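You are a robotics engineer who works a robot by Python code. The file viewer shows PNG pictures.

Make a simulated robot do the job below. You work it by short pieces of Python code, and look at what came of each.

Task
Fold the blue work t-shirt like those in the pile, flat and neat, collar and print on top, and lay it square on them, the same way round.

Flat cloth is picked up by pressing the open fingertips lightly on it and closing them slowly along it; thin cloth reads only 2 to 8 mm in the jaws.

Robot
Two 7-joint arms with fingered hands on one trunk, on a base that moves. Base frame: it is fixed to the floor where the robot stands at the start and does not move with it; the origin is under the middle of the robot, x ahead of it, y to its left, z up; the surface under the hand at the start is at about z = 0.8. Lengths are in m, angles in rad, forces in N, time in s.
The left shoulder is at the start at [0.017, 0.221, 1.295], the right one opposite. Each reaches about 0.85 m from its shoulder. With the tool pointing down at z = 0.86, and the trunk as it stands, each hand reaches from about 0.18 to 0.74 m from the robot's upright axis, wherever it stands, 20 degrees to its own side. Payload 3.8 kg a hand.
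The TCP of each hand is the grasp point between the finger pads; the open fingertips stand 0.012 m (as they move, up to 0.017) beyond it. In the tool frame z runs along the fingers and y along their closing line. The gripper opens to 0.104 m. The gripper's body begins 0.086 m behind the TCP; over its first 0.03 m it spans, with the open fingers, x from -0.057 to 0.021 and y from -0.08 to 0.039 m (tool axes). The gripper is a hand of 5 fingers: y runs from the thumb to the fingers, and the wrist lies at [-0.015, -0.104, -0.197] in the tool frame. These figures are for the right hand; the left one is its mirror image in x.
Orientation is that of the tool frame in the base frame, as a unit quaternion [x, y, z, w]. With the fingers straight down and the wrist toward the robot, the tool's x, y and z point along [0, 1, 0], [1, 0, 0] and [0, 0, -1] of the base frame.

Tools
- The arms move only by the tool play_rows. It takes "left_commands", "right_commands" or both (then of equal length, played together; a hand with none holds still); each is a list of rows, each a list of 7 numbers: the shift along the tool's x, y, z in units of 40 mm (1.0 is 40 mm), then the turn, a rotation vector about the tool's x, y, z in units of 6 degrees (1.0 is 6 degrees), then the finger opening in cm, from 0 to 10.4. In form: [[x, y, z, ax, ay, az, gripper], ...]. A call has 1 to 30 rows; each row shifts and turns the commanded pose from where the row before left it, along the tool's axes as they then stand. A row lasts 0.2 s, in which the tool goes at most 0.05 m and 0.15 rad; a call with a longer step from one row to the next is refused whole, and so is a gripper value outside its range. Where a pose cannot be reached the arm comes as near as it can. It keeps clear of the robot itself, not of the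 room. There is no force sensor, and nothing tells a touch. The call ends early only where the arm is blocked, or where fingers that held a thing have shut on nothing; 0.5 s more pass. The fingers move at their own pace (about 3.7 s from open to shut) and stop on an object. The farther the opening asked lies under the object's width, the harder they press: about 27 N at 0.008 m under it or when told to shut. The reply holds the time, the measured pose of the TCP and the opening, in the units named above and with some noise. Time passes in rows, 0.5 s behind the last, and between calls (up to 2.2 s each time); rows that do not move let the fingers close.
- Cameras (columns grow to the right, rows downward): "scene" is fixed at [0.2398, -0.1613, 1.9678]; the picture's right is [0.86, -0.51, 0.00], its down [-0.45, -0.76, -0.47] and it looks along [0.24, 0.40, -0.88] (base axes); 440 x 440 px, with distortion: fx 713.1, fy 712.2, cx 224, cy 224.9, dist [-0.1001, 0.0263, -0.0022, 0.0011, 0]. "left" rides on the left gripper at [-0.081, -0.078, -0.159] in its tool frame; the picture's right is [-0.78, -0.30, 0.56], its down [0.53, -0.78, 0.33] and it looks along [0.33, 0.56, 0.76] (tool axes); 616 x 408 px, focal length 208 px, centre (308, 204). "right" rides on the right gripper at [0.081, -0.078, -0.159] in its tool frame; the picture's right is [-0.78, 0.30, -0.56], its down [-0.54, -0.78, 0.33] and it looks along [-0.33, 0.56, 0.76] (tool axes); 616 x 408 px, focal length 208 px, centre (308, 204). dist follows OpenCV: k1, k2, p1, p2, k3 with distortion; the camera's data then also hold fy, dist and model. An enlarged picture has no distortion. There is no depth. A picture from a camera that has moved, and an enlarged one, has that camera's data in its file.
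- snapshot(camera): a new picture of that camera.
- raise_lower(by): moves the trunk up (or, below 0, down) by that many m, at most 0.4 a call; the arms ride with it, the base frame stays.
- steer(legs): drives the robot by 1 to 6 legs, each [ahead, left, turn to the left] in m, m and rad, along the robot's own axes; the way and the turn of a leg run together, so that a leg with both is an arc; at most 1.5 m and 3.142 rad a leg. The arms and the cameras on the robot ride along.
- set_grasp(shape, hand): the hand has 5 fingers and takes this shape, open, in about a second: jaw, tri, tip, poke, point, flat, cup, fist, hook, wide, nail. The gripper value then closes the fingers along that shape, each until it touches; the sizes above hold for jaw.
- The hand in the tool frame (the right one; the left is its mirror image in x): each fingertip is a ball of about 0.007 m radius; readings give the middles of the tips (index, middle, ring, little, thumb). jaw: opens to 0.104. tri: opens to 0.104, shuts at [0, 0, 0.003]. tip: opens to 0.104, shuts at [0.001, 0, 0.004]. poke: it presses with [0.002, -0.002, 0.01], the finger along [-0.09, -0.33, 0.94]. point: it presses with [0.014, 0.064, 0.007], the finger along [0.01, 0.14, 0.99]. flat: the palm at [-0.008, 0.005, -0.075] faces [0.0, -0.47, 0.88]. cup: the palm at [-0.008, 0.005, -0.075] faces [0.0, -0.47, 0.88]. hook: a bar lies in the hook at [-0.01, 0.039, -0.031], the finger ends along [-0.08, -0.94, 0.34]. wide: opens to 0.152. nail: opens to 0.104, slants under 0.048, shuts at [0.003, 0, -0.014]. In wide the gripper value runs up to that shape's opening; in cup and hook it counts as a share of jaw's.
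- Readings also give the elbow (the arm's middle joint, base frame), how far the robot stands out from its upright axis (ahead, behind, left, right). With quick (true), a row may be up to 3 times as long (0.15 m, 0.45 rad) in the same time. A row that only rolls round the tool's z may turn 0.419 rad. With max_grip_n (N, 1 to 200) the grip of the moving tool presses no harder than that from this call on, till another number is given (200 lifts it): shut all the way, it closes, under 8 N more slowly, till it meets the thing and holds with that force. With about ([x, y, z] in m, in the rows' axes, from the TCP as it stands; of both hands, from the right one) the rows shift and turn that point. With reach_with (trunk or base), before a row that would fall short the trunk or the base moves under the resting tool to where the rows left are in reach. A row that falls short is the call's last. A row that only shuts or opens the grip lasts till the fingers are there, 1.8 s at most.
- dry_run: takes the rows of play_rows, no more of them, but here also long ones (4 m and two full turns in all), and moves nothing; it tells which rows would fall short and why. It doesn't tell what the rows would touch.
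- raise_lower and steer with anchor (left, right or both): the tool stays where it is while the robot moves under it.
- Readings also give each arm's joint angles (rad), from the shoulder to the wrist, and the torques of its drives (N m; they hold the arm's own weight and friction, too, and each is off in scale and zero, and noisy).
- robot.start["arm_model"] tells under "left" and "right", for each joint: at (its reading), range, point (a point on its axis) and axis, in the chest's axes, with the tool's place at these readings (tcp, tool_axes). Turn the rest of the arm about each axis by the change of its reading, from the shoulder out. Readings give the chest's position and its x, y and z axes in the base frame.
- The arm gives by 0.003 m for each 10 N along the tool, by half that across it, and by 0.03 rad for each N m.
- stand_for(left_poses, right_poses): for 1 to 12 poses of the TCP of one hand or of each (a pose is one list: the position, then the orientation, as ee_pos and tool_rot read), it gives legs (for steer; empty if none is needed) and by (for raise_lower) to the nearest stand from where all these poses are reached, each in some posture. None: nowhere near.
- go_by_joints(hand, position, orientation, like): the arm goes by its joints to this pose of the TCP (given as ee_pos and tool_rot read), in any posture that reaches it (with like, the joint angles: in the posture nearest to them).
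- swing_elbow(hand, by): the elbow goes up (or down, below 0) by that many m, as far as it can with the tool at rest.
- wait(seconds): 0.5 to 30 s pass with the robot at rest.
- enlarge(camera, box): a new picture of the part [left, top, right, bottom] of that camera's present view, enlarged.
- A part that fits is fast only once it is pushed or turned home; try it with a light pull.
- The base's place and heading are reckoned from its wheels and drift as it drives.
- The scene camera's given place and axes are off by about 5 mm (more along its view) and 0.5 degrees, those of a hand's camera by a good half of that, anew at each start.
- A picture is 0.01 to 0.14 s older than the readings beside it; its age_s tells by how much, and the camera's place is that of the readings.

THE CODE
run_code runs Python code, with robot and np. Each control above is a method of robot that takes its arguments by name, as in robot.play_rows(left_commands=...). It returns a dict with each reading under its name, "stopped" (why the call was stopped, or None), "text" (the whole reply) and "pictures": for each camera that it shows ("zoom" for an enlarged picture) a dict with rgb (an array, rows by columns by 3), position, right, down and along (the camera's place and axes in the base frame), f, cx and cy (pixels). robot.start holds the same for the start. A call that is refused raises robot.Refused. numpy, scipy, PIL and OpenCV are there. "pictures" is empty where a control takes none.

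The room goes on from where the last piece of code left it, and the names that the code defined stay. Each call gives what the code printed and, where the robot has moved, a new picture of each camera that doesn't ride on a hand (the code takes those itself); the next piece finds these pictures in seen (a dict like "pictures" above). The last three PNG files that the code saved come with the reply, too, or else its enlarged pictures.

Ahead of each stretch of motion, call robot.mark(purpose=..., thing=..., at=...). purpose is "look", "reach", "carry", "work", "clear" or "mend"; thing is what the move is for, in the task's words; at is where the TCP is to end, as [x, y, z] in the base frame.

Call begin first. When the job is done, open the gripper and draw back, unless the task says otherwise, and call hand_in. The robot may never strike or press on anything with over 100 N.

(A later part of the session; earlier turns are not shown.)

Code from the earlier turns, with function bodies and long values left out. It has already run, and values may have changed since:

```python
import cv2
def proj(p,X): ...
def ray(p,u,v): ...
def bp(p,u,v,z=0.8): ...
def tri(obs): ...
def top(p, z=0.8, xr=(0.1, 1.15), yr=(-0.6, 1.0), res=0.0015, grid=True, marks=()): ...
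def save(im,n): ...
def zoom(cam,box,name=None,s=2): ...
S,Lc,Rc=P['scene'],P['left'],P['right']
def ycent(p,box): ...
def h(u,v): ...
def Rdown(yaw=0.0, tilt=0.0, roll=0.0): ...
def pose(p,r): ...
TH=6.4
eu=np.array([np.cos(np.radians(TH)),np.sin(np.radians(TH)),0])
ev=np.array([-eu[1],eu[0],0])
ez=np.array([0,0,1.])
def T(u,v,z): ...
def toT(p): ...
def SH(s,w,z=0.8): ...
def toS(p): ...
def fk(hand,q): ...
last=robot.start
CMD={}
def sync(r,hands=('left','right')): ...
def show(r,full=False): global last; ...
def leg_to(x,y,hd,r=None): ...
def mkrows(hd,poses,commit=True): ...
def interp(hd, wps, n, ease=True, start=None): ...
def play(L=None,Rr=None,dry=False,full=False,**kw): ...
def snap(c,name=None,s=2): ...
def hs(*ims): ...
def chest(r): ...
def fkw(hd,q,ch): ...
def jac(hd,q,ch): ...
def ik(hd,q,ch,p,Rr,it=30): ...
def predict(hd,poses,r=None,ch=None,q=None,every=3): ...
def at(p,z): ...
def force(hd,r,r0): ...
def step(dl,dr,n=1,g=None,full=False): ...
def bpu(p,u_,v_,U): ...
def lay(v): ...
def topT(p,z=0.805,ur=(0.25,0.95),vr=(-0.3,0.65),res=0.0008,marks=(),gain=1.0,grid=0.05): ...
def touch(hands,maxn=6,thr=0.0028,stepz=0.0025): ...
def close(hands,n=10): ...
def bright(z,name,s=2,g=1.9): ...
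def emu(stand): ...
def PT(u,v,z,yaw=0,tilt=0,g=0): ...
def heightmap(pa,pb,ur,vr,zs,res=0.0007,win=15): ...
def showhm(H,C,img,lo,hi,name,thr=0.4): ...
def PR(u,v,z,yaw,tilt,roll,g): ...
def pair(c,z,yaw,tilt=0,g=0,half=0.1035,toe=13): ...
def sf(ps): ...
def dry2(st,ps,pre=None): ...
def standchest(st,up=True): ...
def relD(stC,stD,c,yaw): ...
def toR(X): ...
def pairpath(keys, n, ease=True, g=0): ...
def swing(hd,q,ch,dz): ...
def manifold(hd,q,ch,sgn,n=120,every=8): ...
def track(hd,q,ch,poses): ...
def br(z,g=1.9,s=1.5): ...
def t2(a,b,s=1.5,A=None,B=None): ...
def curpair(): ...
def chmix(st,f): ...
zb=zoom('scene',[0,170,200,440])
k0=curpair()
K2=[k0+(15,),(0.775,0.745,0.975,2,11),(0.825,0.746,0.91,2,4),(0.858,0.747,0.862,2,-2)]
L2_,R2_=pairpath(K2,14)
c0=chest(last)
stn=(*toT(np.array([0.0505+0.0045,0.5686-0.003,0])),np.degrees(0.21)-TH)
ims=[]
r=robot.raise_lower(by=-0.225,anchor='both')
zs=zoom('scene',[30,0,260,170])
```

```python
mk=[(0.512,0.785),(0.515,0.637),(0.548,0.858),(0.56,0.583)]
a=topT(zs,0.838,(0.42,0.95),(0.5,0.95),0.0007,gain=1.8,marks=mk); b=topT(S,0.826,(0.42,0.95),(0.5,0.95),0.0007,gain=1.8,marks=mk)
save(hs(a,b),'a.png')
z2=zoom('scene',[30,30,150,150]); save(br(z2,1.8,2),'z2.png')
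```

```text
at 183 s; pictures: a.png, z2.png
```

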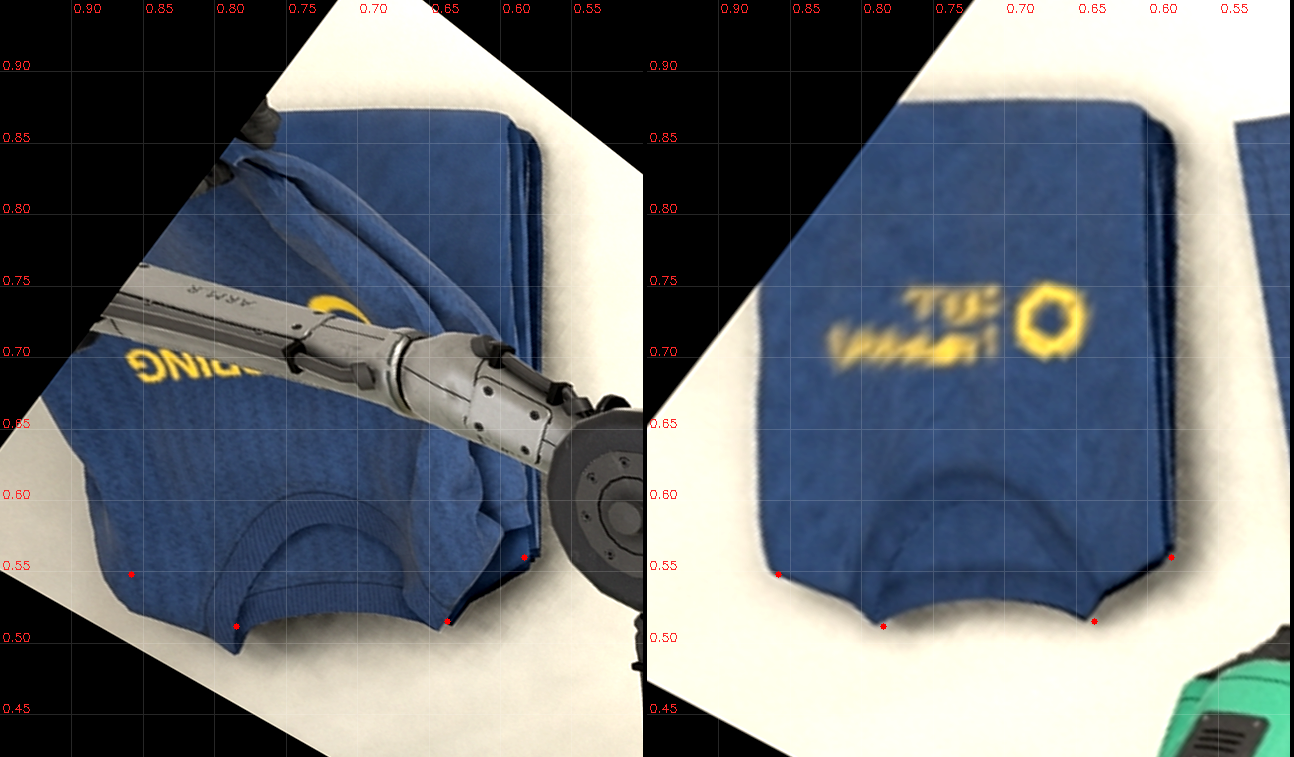

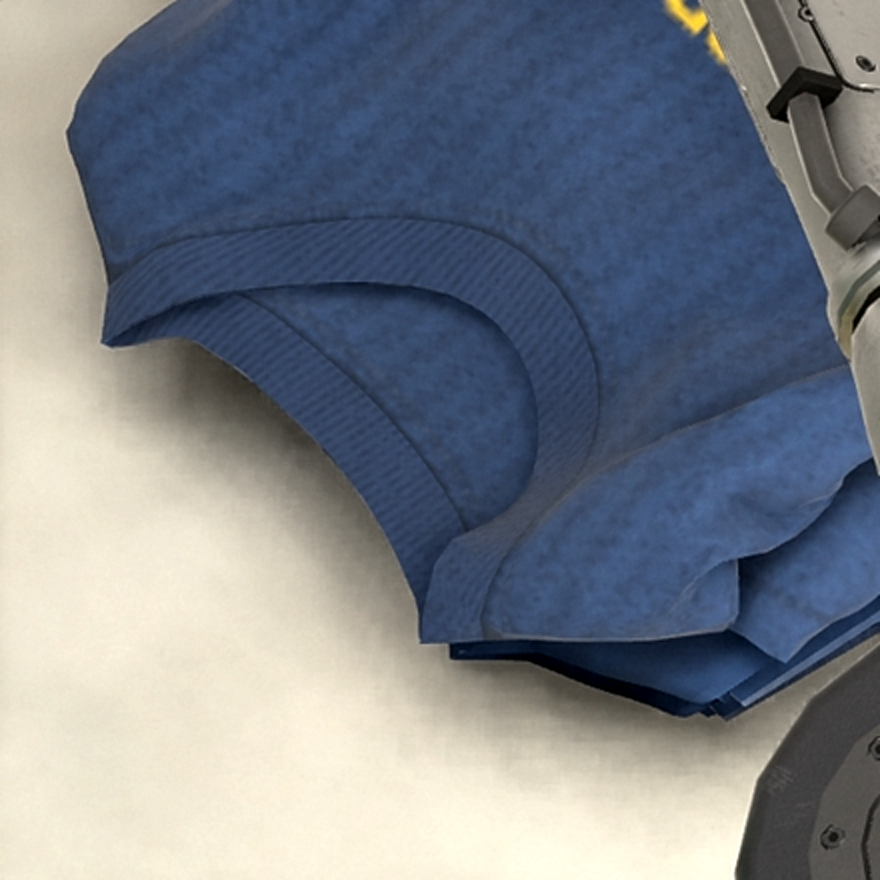

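```python
k0=curpair()
K2=[k0+(15,),(0.778,0.745,0.975,1.8,11),(0.82,0.746,0.912,1.3,4),(0.846,0.746,0.868,1.0,-2)]
L2_,R2_=pairpath(K2,13)
d=play(L2_,R2_,dry=True)
if 'short' not in d['text'] or 'No row' in d['text'] or 'no row' in d['text'] or 'none' in d['text'].lower():
    r=play(L2_,R2_,full=True)
    pl=robot.snapshot(camera='left')['pictures']['left']; pr=robot.snapshot(camera='right')['pictures']['right']
    save(np.clip((cv2.resize(np.vstack([pl['rgb'],pr['rgb']]),None,fx=1.6,fy=1.6,interpolation=cv2.INTER_CUBIC)-10.)*1.5,0,255).astype(np.uint8),'hands.png')
    zs=zoom('scene',[30,0,260,170]); save(br(zs,1.5,2),'zs.png')
    save(topT(zs,0.845,(0.42,0.95),(0.5,0.95),0.0007,gain=1.8,marks=mk),'a.png')
```

```text
every row is in reach
left fingertips at the last pose, as now bent (base frame): [[0.758, 0.929, 0.862], [0.759, 0.946, 0.862], [0.757, 0.963, 0.865], [0.759, 0.978, 0.878], [0.739, 0.937, 0.866]]
right fingertips at the last pose, as now bent (base frame): [[0.779, 0.747, 0.858], [0.781, 0.73, 0.86], [0.781, 0.712, 0.864], [0.789, 0.698, 0.876], [0.761, 0.741, 0.862]]
t 186.4 stopped None base [0.0505, 0.5686, 0.21] chest [0.0976, 0.575, 1.0614] out [0.81, 0.39, 0.34, 0.35]
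  left [0.7447 0.9358 0.867 ] uv [0.844 0.847] err mm [ 0.1  0.5 -1. ] deg [ 0.2 -0.6  0.3] w 0.0099 elbow uv [0.44 0.86] 0.9522
     q [1.381, 0.208, -0.248, 0.929, 0.482, -1.405, -0.208] tau [18.92, 1.58, 1.43, 6.33, 0.12, 0.45, 0.01] 
     tips [[-0.0061, 0.0128, 0.0038], [0.0106, 0.0137, 0.0037], [0.0278, 0.0091, 0.0013], [0.0434, 0.0086, -0.0121], [-0.001, -0.0064, 0.0008]]
  right [0.7705 0.7378 0.8641] uv [0.848 0.647] err mm [-0.   1.8 -0.9] deg [-0.1 -0.3  0.5] w 0.0021 elbow uv [0.51 0.39] 1.0658
     q [1.887, 0.056, -1.648, 0.782, 1.295, -1.051, 0.674] tau [20.22, 0.74, 6.45, -0.58, -0.58, 0.48, 0.05] 
     tips [[0.0068, 0.0121, 0.0053], [-0.0113, 0.0072, 0.0045], [-0.0269, 0.0018, 0.0007], [-0.0432, 0.0034, -0.0116], [0.0072, -0.0065, 0.0024]]
at 186 s; pictures: scene, hands.png, zs.png, a.png
```

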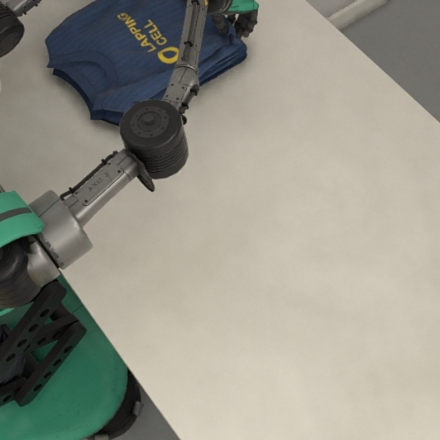

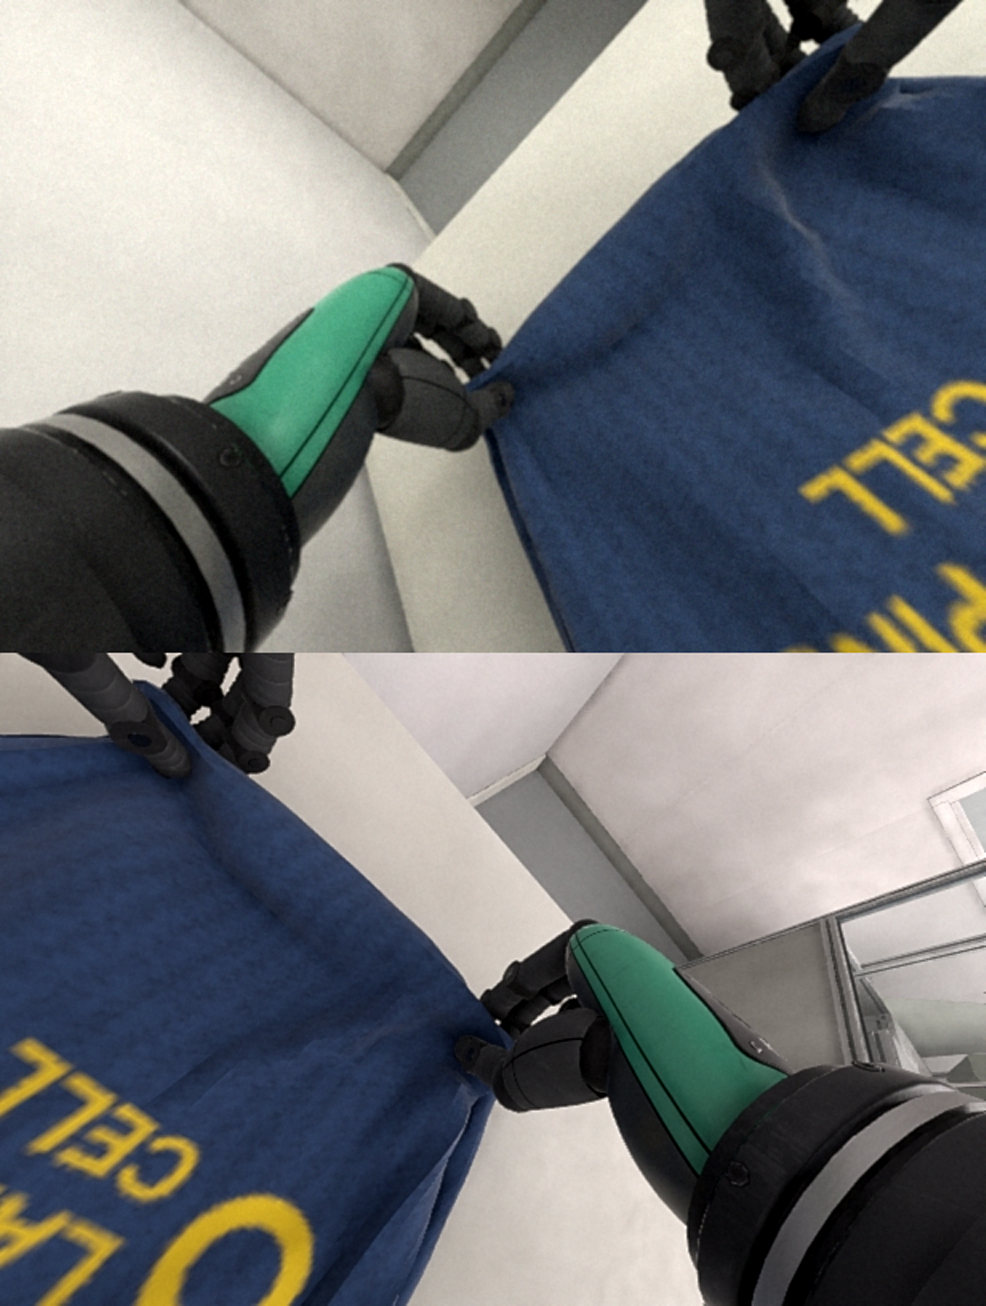

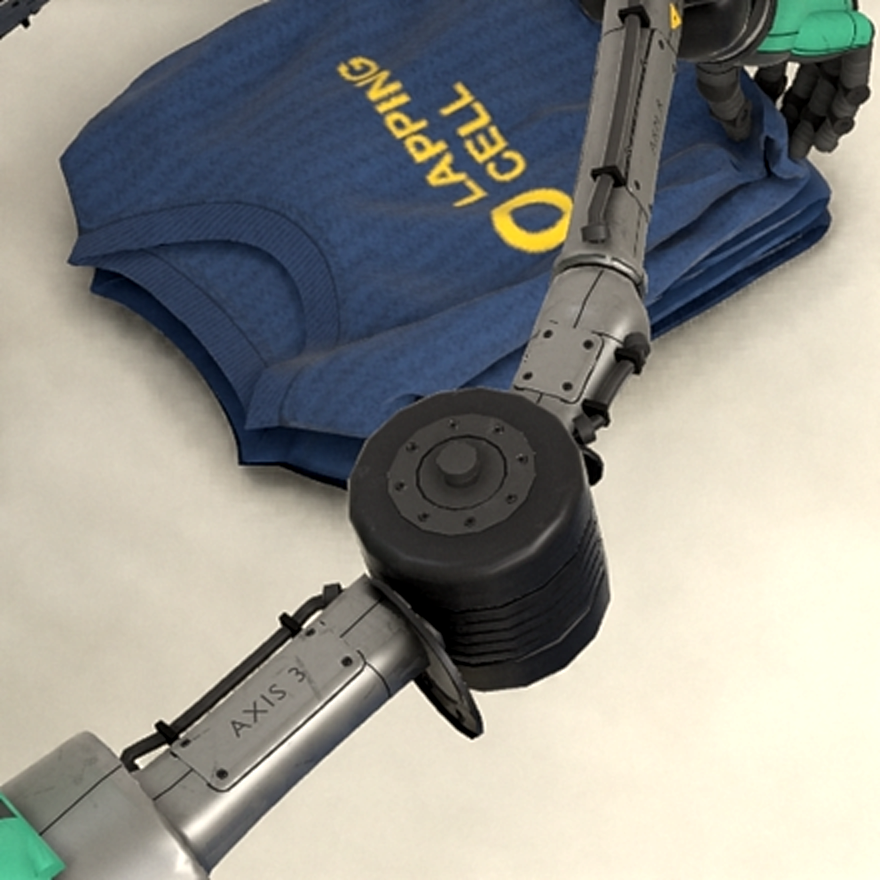

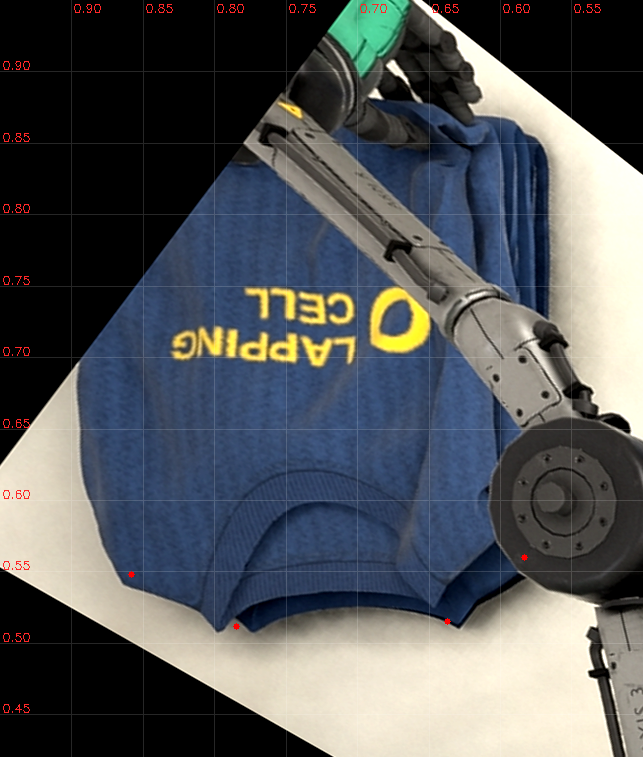

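```python
b=topT(pl,0.842,(0.6,0.98),(0.53,0.95),0.0006,gain=2.0); c=topT(pr,0.842,(0.6,0.98),(0.53,0.95),0.0006,gain=2.0)
save(hs(b,c),'a.png')
z2=zoom('scene',[170,0,260,90]); save(br(z2,2.0,2),'z2.png')
zl=zoom('left',[260,220,420,408]); zr=zoom('right',[200,220,360,408]); save(hs(br(zl,2.4,1.3),br(zr,2.4,1.3)),'z3.png')
```

```text
at 186 s; pictures: a.png, z2.png, z3.png
```

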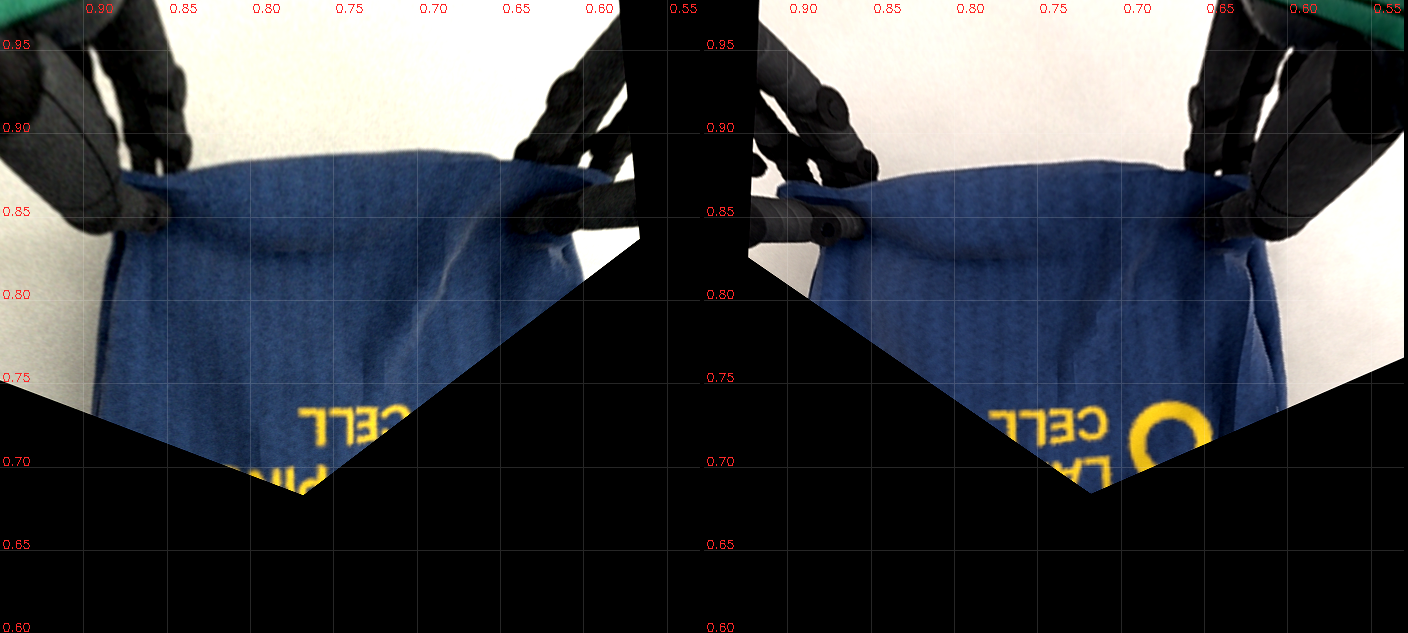

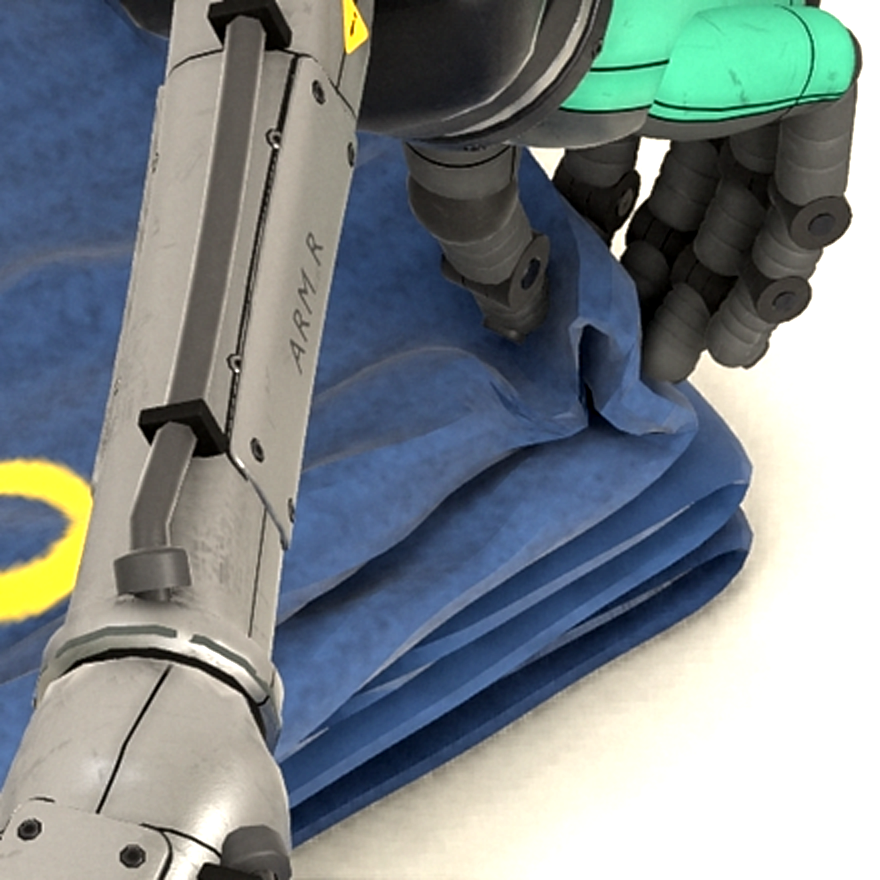

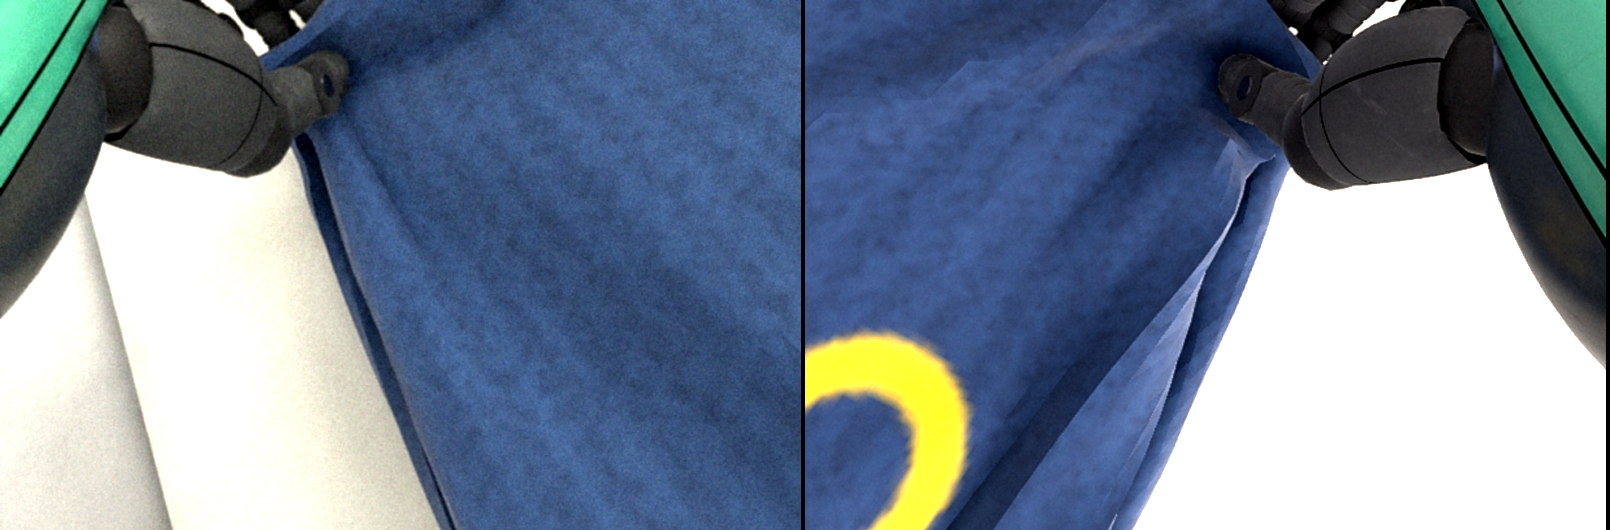

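```python
robot.mark(purpose='clear',thing='folded blue t-shirt on the pile',at=[float(x) for x in T(0.864,0.847,0.868)])
keys=[(0.846,0.746,0.868,1.0,-2),(0.865,0.746,0.867,1.0,3)]
La_,Ra_=pairpath(keys,8,ease=False,g=4.6)
d=play(La_,Ra_,dry=True)
r=play(La_,Ra_,full=True)
def look3(zt=0.848):
    global pl,pr,zs
    pl=robot.snapshot(camera='left')['pictures']['left']; pr=robot.snapshot(camera='right')['pictures']['right']
    save(np.clip((cv2.resize(np.vstack([pl['rgb'],pr['rgb']]),None,fx=1.6,fy=1.6,interpolation=cv2.INTER_CUBIC)-10.)*1.5,0,255).astype(np.uint8),'hands.png')
    zs=zoom('scene',[30,0,260,170]); save(br(zs,1.7,2),'zs.png')
look3()
z2=zoom('scene',[170,0,260,90]); save(br(z2,2.0,2),'z2.png')
```

```text
every row is in reach
left fingertips at the last pose, as now bent (base frame): [[0.777, 0.931, 0.862], [0.778, 0.948, 0.863], [0.776, 0.965, 0.866], [0.776, 0.98, 0.879], [0.758, 0.938, 0.864]]
right fingertips at the last pose, as now bent (base frame): [[0.799, 0.749, 0.858], [0.8, 0.732, 0.859], [0.8, 0.715, 0.863], [0.807, 0.7, 0.876], [0.781, 0.743, 0.86]]
t 188.5 stopped None base [0.0505, 0.5686, 0.21] chest [0.0981, 0.575, 1.0618] out [0.84, 0.39, 0.33, 0.35]
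  left [0.7643 0.9382 0.8665] uv [0.864 0.847] err mm [ 0.8  0.8 -0.5] deg [ 0.1 -0.1  0.1] w 0.0465 elbow uv [0.44 0.86] 0.9531
     q [1.382, 0.197, -0.241, 0.894, 0.482, -1.299, -0.237] tau [19.94, 0.62, 1.51, 7.21, 0.19, 0.81, 0.06] 
     tips [[-0.006, 0.0302, 0.0045], [0.0107, 0.0309, 0.0038], [0.0264, 0.0305, 0.0003], [0.0431, 0.0319, -0.0116], [0.0008, -0.0309, 0.0028]]
  right [0.7899 0.7399 0.8625] uv [0.867 0.647] err mm [ 0.5  1.8 -1.5] deg [-0.1  0.1  0.5] w 0.0458 elbow uv [0.51 0.39] 1.0651
     q [1.888, 0.042, -1.7, 0.754, 1.269, -0.962, 0.695] tau [20.58, 0.25, 6.21, -1.06, -0.63, 0.52, 0.04] 
     tips [[0.0061, 0.0295, 0.0033], [-0.0105, 0.0294, 0.0042], [-0.0265, 0.031, 0.0001], [-0.0427, 0.0325, -0.0124], [-0.0003, -0.0317, 0.0031]]
at 189 s; pictures: scene, hands.png, zs.png, z2.png
```

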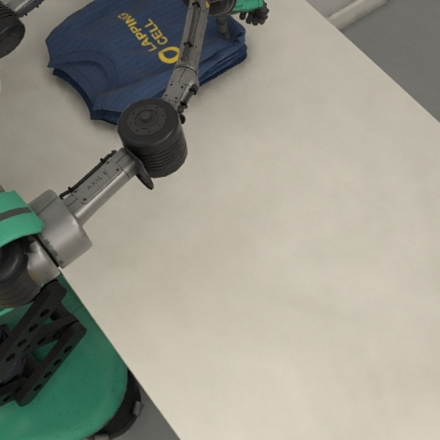

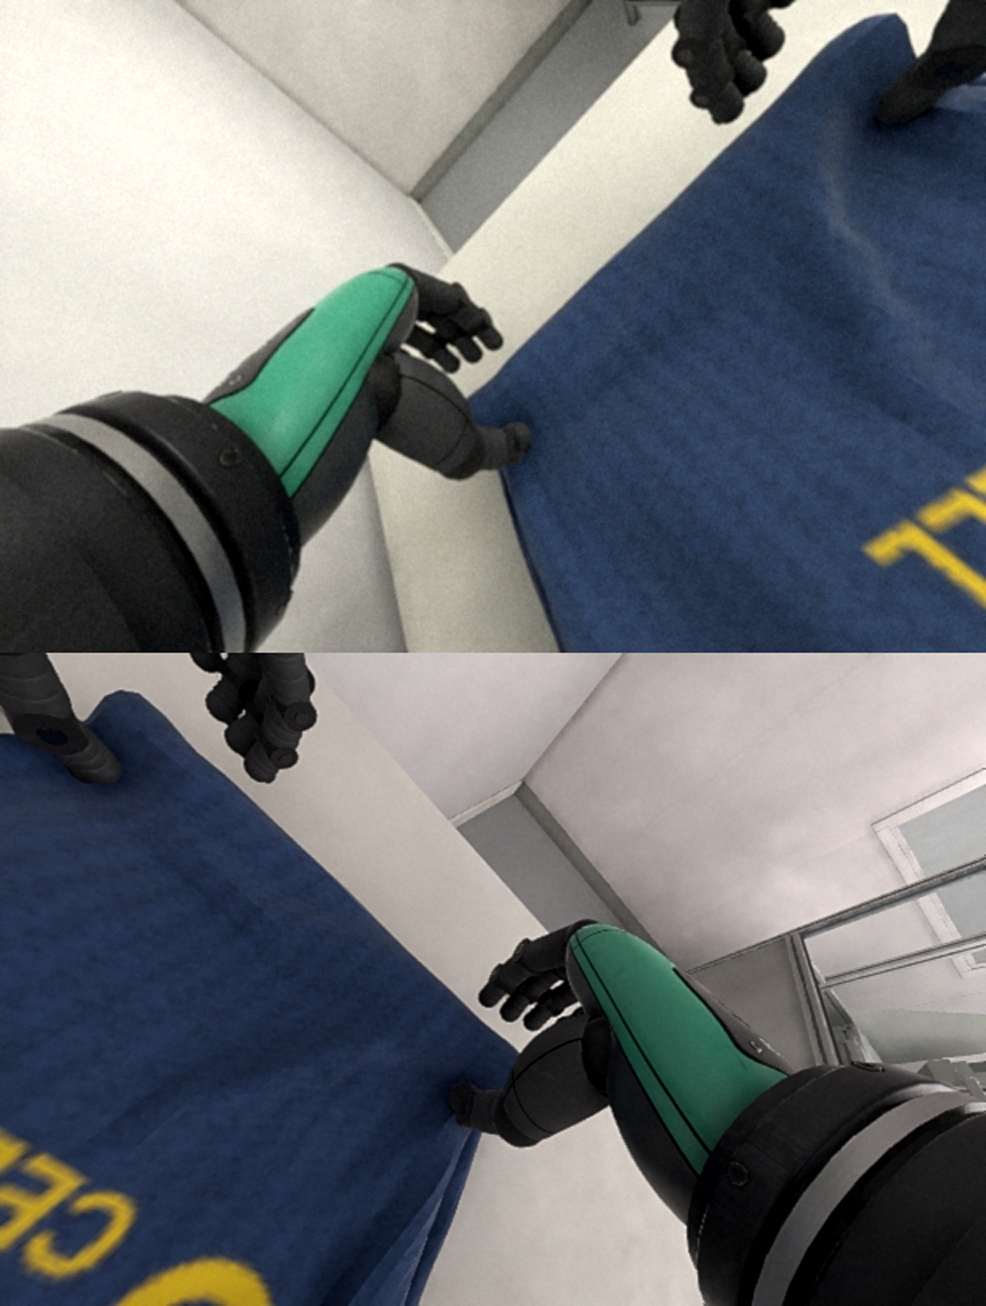

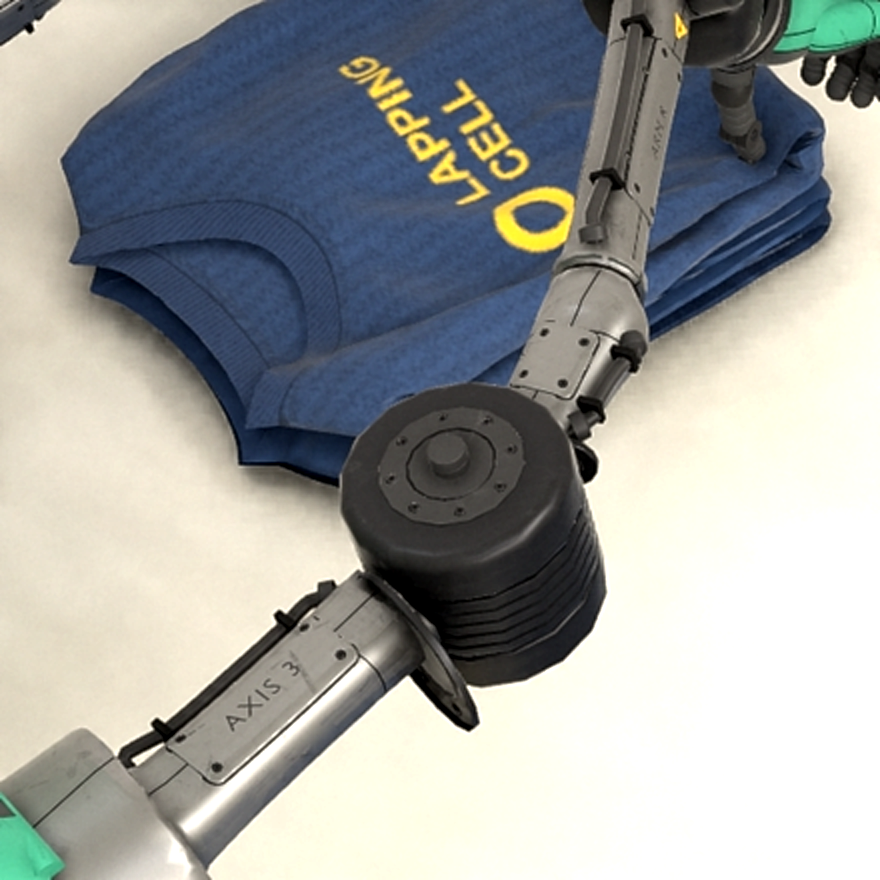

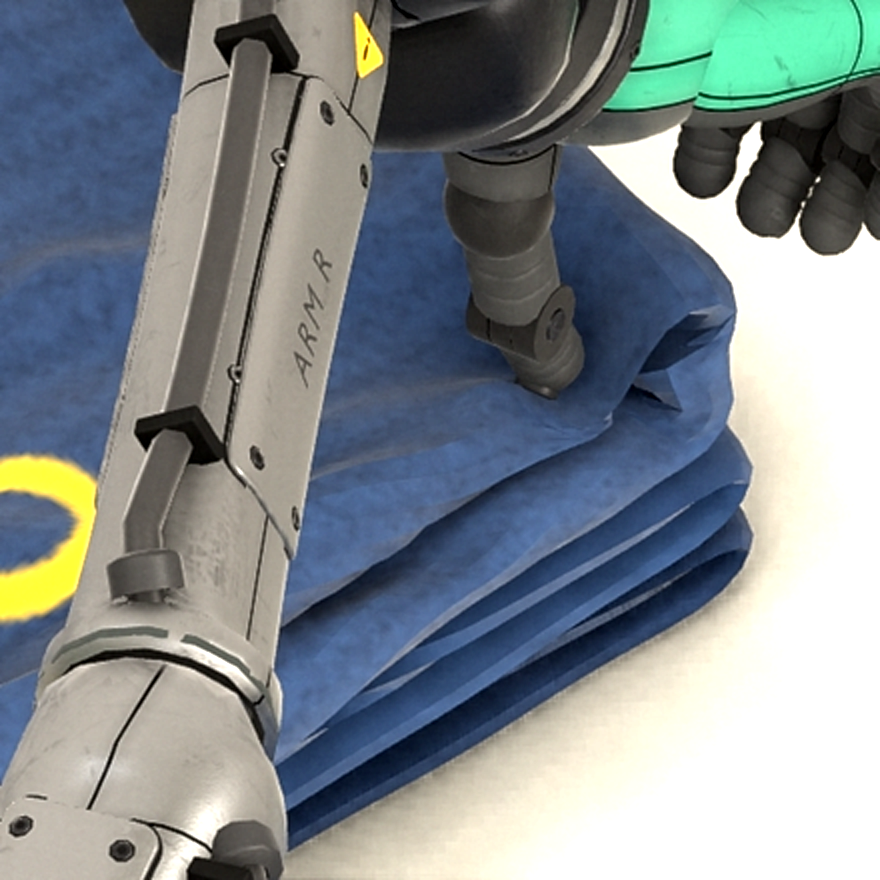

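```python
ZL=zoom('left',[300,20,616,408]); ZR=zoom('right',[0,20,316,408])
print(ZL['rgb'].shape,ZL['f'])
from scipy.ndimage import gaussian_filter, uniform_filter
def warp(p,z,ur,vr,res,off=(0,0)):
    nu=int(round((ur[1]-ur[0])/res)); nv=int(round((vr[1]-vr[0])/res))
    V,U=np.meshgrid(vr[1]-np.arange(nv)*res+off[1],ur[1]-np.arange(nu)*res+off[0])
    X=U[...,None]*eu+V[...,None]*ev+z*ez
    uv=proj(p,X).astype(np.float32); g=p['rgb'].astype(np.float32).mean(2)
    m=(uv[...,0]>0)&(uv[...,0]<g.shape[1]-1)&(uv[...,1]>0)&(uv[...,1]<g.shape[0]-1)
    return cv2.remap(np.log(g+5),uv[...,0],uv[...,1],cv2.INTER_LINEAR),m
def sweep(A,B,ur,vr,res=0.0007,zr=(0.825,0.895),off=(0,0),win=9):
    zs_=np.arange(zr[0],zr[1],0.0015); C=[]
    for z in zs_:
        a,ma=warp(A,z,ur,vr,res); b,mb=warp(B,z,ur,vr,res,off)
        a=gaussian_filter(a,1.2)-gaussian_filter(a,5); b=gaussian_filter(b,1.2)-gaussian_filter(b,5)
        a=np.clip(a,-0.06,0.06); b=np.clip(b,-0.06,0.06)
        c=gaussian_filter(a*b,win)/np.sqrt(gaussian_filter(a*a,win)*gaussian_filter(b*b,win)+1e-12); c[~(ma&mb)]=-1; C.append(c)
    C=np.array(C); return zs_[C.argmax(0)],C.max(0)
ur,vr=(0.68,0.9),(0.58,0.91)
best=None
for du in (-0.006,-0.0045,-0.003,-0.0015,0,0.0015,0.003):
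    Hh,Cc=sweep(ZL,ZR,ur,vr,0.001,off=(du,0)); s=Cc[Cc>-0.9].mean(); print(du,round(s,3))
    if best is None or s>best[0]: best=(s,du,Hh,Cc)
s,du,Hh,Cc=best
def hmap(Hh,Cc,lo=0.83,hi=0.89,thr=0.35):
    im=cv2.applyColorMap(np.clip((Hh-lo)/(hi-lo)*255,0,255).astype(np.uint8),cv2.COLORMAP_JET)[...,::-1].copy(); im[Cc<thr]=0; return im
save(hs(cv2.resize(hmap(Hh,Cc),None,fx=2,fy=2),topT(ZR,0.85,ur,vr,0.0005,gain=2.4)),'h.png')
for u in (0.87,0.86,0.84,0.82,0.79,0.76,0.73):
    i=int((ur[1]-u)/0.001); print(u,[ (round(Hh[i,j],3) if Cc[i,j]>0.35 else None) for j in range(30,320,20)])
print('v',[round(vr[1]-j*0.001,2) for j in range(30,320,20)])
```

```text
(408, 616, 3) 218.8
-0.006 0.53
-0.0045 0.519
-0.003 0.467
-0.0015 0.407
0 0.361
0.0015 0.333
0.003 0.31
0.87 [None, np.float64(0.877), np.float64(0.865), np.float64(0.864), np.float64(0.867), np.float64(0.886), np.float64(0.886), np.float64(0.868), np.float64(0.87), np.float64(0.877), np.float64(0.874), np.float64(0.862), np.float64(0.886), None, None]
0.86 [None, np.float64(0.88), np.float64(0.88), np.float64(0.865), np.float64(0.867), np.float64(0.889), np.float64(0.886), np.float64(0.87), np.float64(0.873), np.float64(0.879), np.float64(0.879), np.float64(0.882), np.float64(0.889), None, None]
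0.84 [np.float64(0.825), np.float64(0.88), np.float64(0.853), np.float64(0.856), np.float64(0.826), np.float64(0.888), np.float64(0.888), np.float64(0.892), np.float64(0.894), np.float64(0.877), np.float64(0.88), np.float64(0.877), np.float64(0.889), None, None]
0.82 [None, None, np.float64(0.853), np.float64(0.855), np.float64(0.856), np.float64(0.855), np.float64(0.853), np.float64(0.855), np.float64(0.861), np.float64(0.876), np.float64(0.879), None, None, None, None]
0.79 [None, None, None, None, np.float64(0.828), np.float64(0.826), np.float64(0.855), np.float64(0.876), np.float64(0.873), None, None, None, None, None, None]
0.76 [None, None, None, None, None, None, None, None, None, None, None, None, None, None, None]
0.73 [None, None, None, None, None, None, None, None, None, None, None, None, None, None, None]
v [0.88, 0.86, 0.84, 0.82, 0.8, 0.78, 0.76, 0.74, 0.72, 0.7, 0.68, 0.66, 0.64, 0.62, 0.6]
at 189 s; pictures: h.png
```

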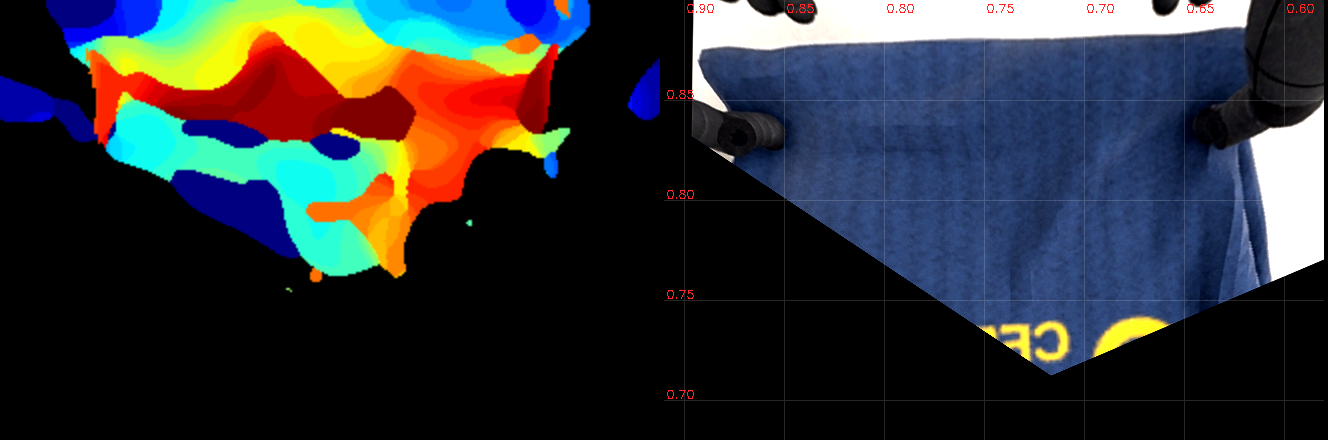

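```python
robot.mark(purpose='clear',thing='folded blue t-shirt on the pile',at=[float(x) for x in T(0.864,0.847,0.98)])
r=robot.raise_lower(by=0.12); show(r,True); sync(r)
robot.mark(purpose='reach',thing='folded blue t-shirt, to pat it flat',at=[float(x) for x in T(0.78,0.83,0.9)])
r=robot.set_grasp(shape='flat',hand='left'); r=robot.set_grasp(shape='flat',hand='right'); show(r,True); sync(r)
look3()
save(topT(zs,0.85,(0.42,0.95),(0.5,0.95),0.0007,gain=1.8,marks=mk),'a.png')
```

```text
t 190.6 stopped None base [0.0504, 0.5687, 0.21] chest [0.055, 0.5663, 1.1907] out [0.84, 0.39, 0.33, 0.35]
  left [0.7626 0.9386 0.9991] uv [0.862 0.848] err mm [ -0.9   1.2 132.1] deg [ 0.1 -1.2  0.2] w 0.0464 elbow uv [0.42 0.83] 1.1862
     q [1.567, 0.075, -0.091, 0.208, 0.365, -1.0, -0.433] tau [19.89, 1.03, -1.0, 7.32, 0.39, 0.59, 0.02] 
     tips [[-0.006, 0.0302, 0.0045], [0.0107, 0.0309, 0.0038], [0.0264, 0.0305, 0.0003], [0.0431, 0.0319, -0.0116], [0.0008, -0.0309, 0.0028]]
  right [0.7831 0.7393 1.0339] uv [0.861 0.647] err mm [ -6.3   1.2 169.9] deg [ 0.8 -4.   0.1] w 0.0458 elbow uv [0.45 0.44] 1.193
     q [1.656, -0.166, -1.213, 0.354, 0.909, -0.972, 0.428] tau [21.08, 1.02, 3.22, 2.55, -0.58, 0.68, 0.03] 
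     tips [[0.0061, 0.0295, 0.0033], [-0.0105, 0.0294, 0.0042], [-0.0265, 0.031, 0.0001], [-0.0427, 0.0325, -0.0124], [-0.0003, -0.0317, 0.0031]]
t 192.4 stopped None base [0.0505, 0.5686, 0.21] chest [0.0537, 0.5656, 1.1904] out [0.88, 0.39, 0.33, 0.35]
  left [0.7621 0.9384 1.0002] uv [0.862 0.848] err mm [-0.5 -0.2  1.1] deg [ 0.2 -0.1  0. ] w 0.0 elbow uv [0.42 0.83] 1.1862
     q [1.567, 0.075, -0.093, 0.208, 0.361, -1.0, -0.433] tau [21.97, 0.61, -0.28, 7.75, 0.44, 0.71, 0.06] 
     tips [[-0.0118, 0.0958, -0.0255], [0.0115, 0.1054, -0.0195], [0.033, 0.0978, -0.0238], [0.0547, 0.0763, -0.0358], [-0.0409, 0.0572, -0.0468]]
  right [0.7827 0.7382 1.0359] uv [0.86  0.646] err mm [-0.4 -1.1  2. ] deg [-0.1 -0.1 -0. ] w 0.096 elbow uv [0.45 0.44] 1.1939
     q [1.66, -0.168, -1.211, 0.349, 0.911, -0.972, 0.424] tau [21.13, 0.71, 3.3, 2.89, -0.54, 0.86, 0.08] 
     tips [[0.0109, 0.0945, -0.0214], [-0.0103, 0.1023, -0.016], [-0.0329, 0.0938, -0.0204], [-0.0532, 0.0703, -0.0298], [0.0465, 0.0534, -0.0462]]
at 192 s; pictures: scene, hands.png, zs.png, a.png
```

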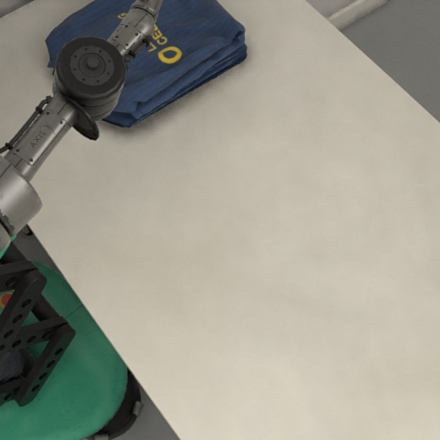

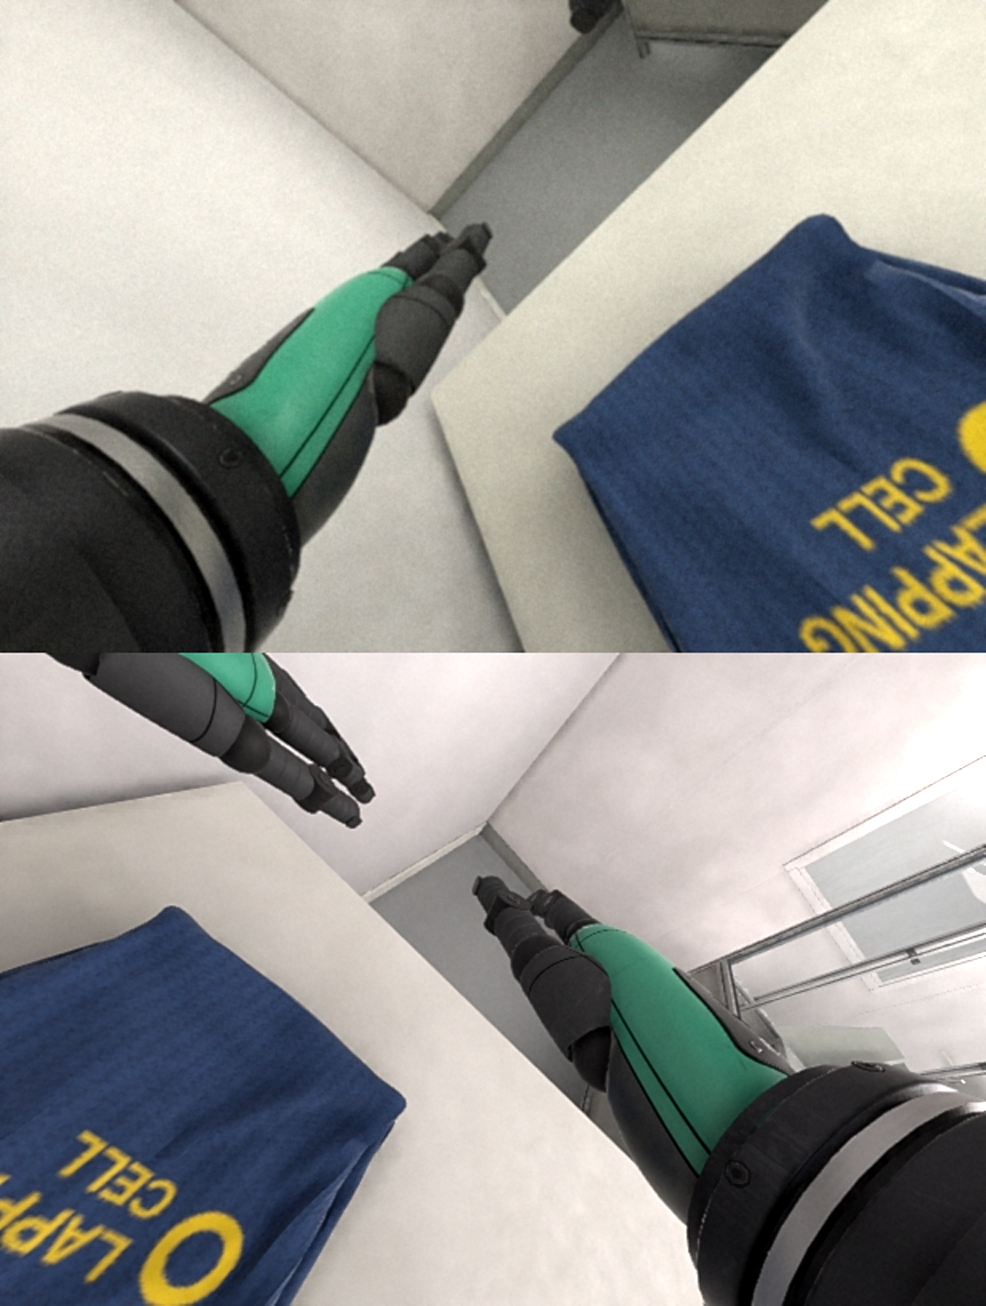

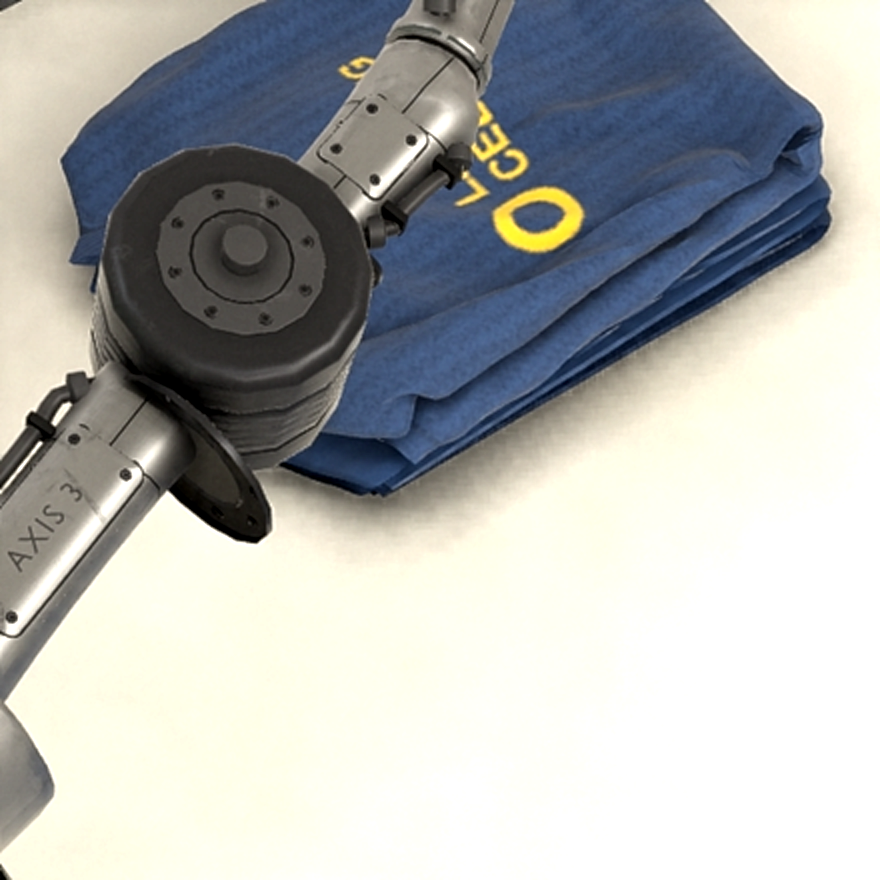

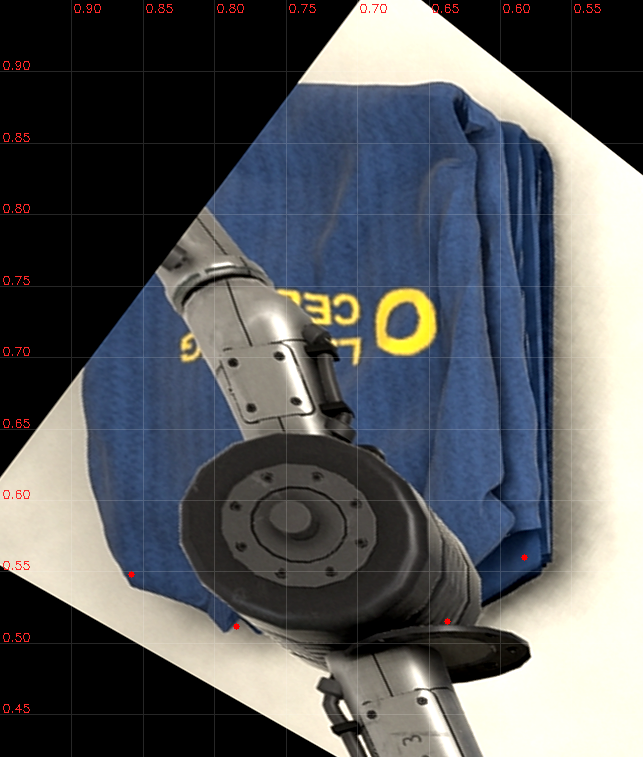

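```python
ZL=zoom('left',[320,110,616,408]); ZR=zoom('right',[0,130,290,408])
save(hs(br(ZL,2.2,1.4),br(ZR,2.2,1.4)),'z3.png')
def sh(p,du,dv):
    q=dict(p); q['position']=np.array(p['position'])+du*eu+dv*ev; return q
zso=sh(zs,-0.002,0.012)
for n,o in dict(FR=[(pl,820/1.6,215/1.6),(pr,405/1.6,450/1.6),(zso,822/2,118/2)],FL=[(pl,553/1.6,436/1.6),(pr,172/1.6,254/1.6)],
  C=[(pl,928/1.6,483/1.6),(pr,170/1.6,545/1.6)],ring=[(pr,190/1.6,615/1.6),(zso,539/2,219/2)],Cs=[(pl,928/1.6,483/1.6),(pr,165/1.6,543/1.6),(zso,508/2,160/2)]).items():
    X,e=tri(o); print(n,toT(X).round(3),X[2].round(3),e)
    if len(o)==3: X,e=tri(o[:2]); print('    hands only',toT(X).round(3),X[2].round(3),e)
ZL2=zoom('left',[400,110,616,330]); ZL3=zoom('left',[340,220,616,408])
z2=zoom('scene',[110,10,260,140]); save(br(z2,2.0,2),'z2.png')
ur,vr=(0.66,0.92),(0.58,0.91)
best=None
for du in (-0.009,-0.0075,-0.006,-0.0045,-0.003,-0.0015,0):
    Hh,Cc=sweep(ZL,ZR,ur,vr,0.001,off=(du,0),zr=(0.83,0.9)); s=Cc[Cc>-0.9].mean(); print(du,round(s,3))
    if best is None or s>best[0]: best=(s,du,Hh,Cc)
s,du,Hh,Cc=best
save(hs(cv2.resize(hmap(Hh,Cc),None,fx=2,fy=2),topT(ZR,0.86,ur,vr,0.0005,gain=2.4),topT(ZL,0.86,ur,vr,0.0005,gain=2.4)),'h.png')
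for u in (0.87,0.86,0.84,0.82,0.79,0.76,0.73):
    i=int((ur[1]-u)/0.001); print(u,' '.join(f'{Hh[i,j]:.3f}' if Cc[i,j]>0.35 else '  -  ' for j in range(30,320,20)))
print('v   ',' '.join(f'{vr[1]-j*0.001:.3f}' for j in range(30,320,20)))
```

```text
FR [0.868 0.622] 0.879 [array([-0.3,  0.6]), array([ 2.2, -1.2]), array([-2.4,  1.4])]
    hands only [0.864 0.625] 0.885 [array([1.5, 0.9]), array([ 0.8, -1. ])]
FL [0.874 0.881] 0.856 [array([2.2, 2. ]), array([ 2.6, -2.2])]
C [0.729 0.709] 0.822 [array([-2.9, -3. ]), array([-3. ,  2.1])]
ring [0.716 0.669] 0.863 [array([ 2.5, -1.3]), array([-1.6,  0.1])]
Cs [0.731 0.715] 0.857 [array([ 1.5, -3. ]), array([-5.2, -0.3]), array([1.3, 0.8])]
    hands only [0.73  0.712] 0.834 [array([-2.4, -2.4]), array([-2.4,  1.7])]
-0.009 0.593
-0.0075 0.653
-0.006 0.677
-0.0045 0.649
-0.003 0.579
-0.0015 0.496
0 0.427
0.87 0.845 0.852 0.899 0.899 0.899 0.899 0.899 0.899 0.870 0.875 0.875 0.882 0.884 0.882 0.872
0.86 0.843 0.846 0.899 0.899 0.899 0.899 0.899 0.899 0.899 0.873 0.876 0.879 0.884 0.884 0.870
0.84 0.830 0.836 0.840 0.845 0.846 0.846 0.848 0.848 0.855 0.867 0.869 0.864 0.863 0.849 0.848
0.82 0.830 0.837 0.842 0.845 0.846 0.843 0.842 0.843 0.852 0.861 0.860 0.860 0.866 0.858 0.852
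0.79   -   0.840 0.842 0.848 0.851 0.848 0.843 0.845 0.854 0.855 0.854 0.860 0.869   -     -  
0.76   -     -     -     -   0.854 0.851 0.849 0.846 0.849 0.849 0.849   -     -     -     -  
0.73   -     -     -     -     -   0.846 0.848 0.849   -     -   0.839   -     -     -     -  
v    0.880 0.860 0.840 0.820 0.800 0.780 0.760 0.740 0.720 0.700 0.680 0.660 0.640 0.620 0.600
at 192 s; pictures: z3.png, z2.png, h.png
```

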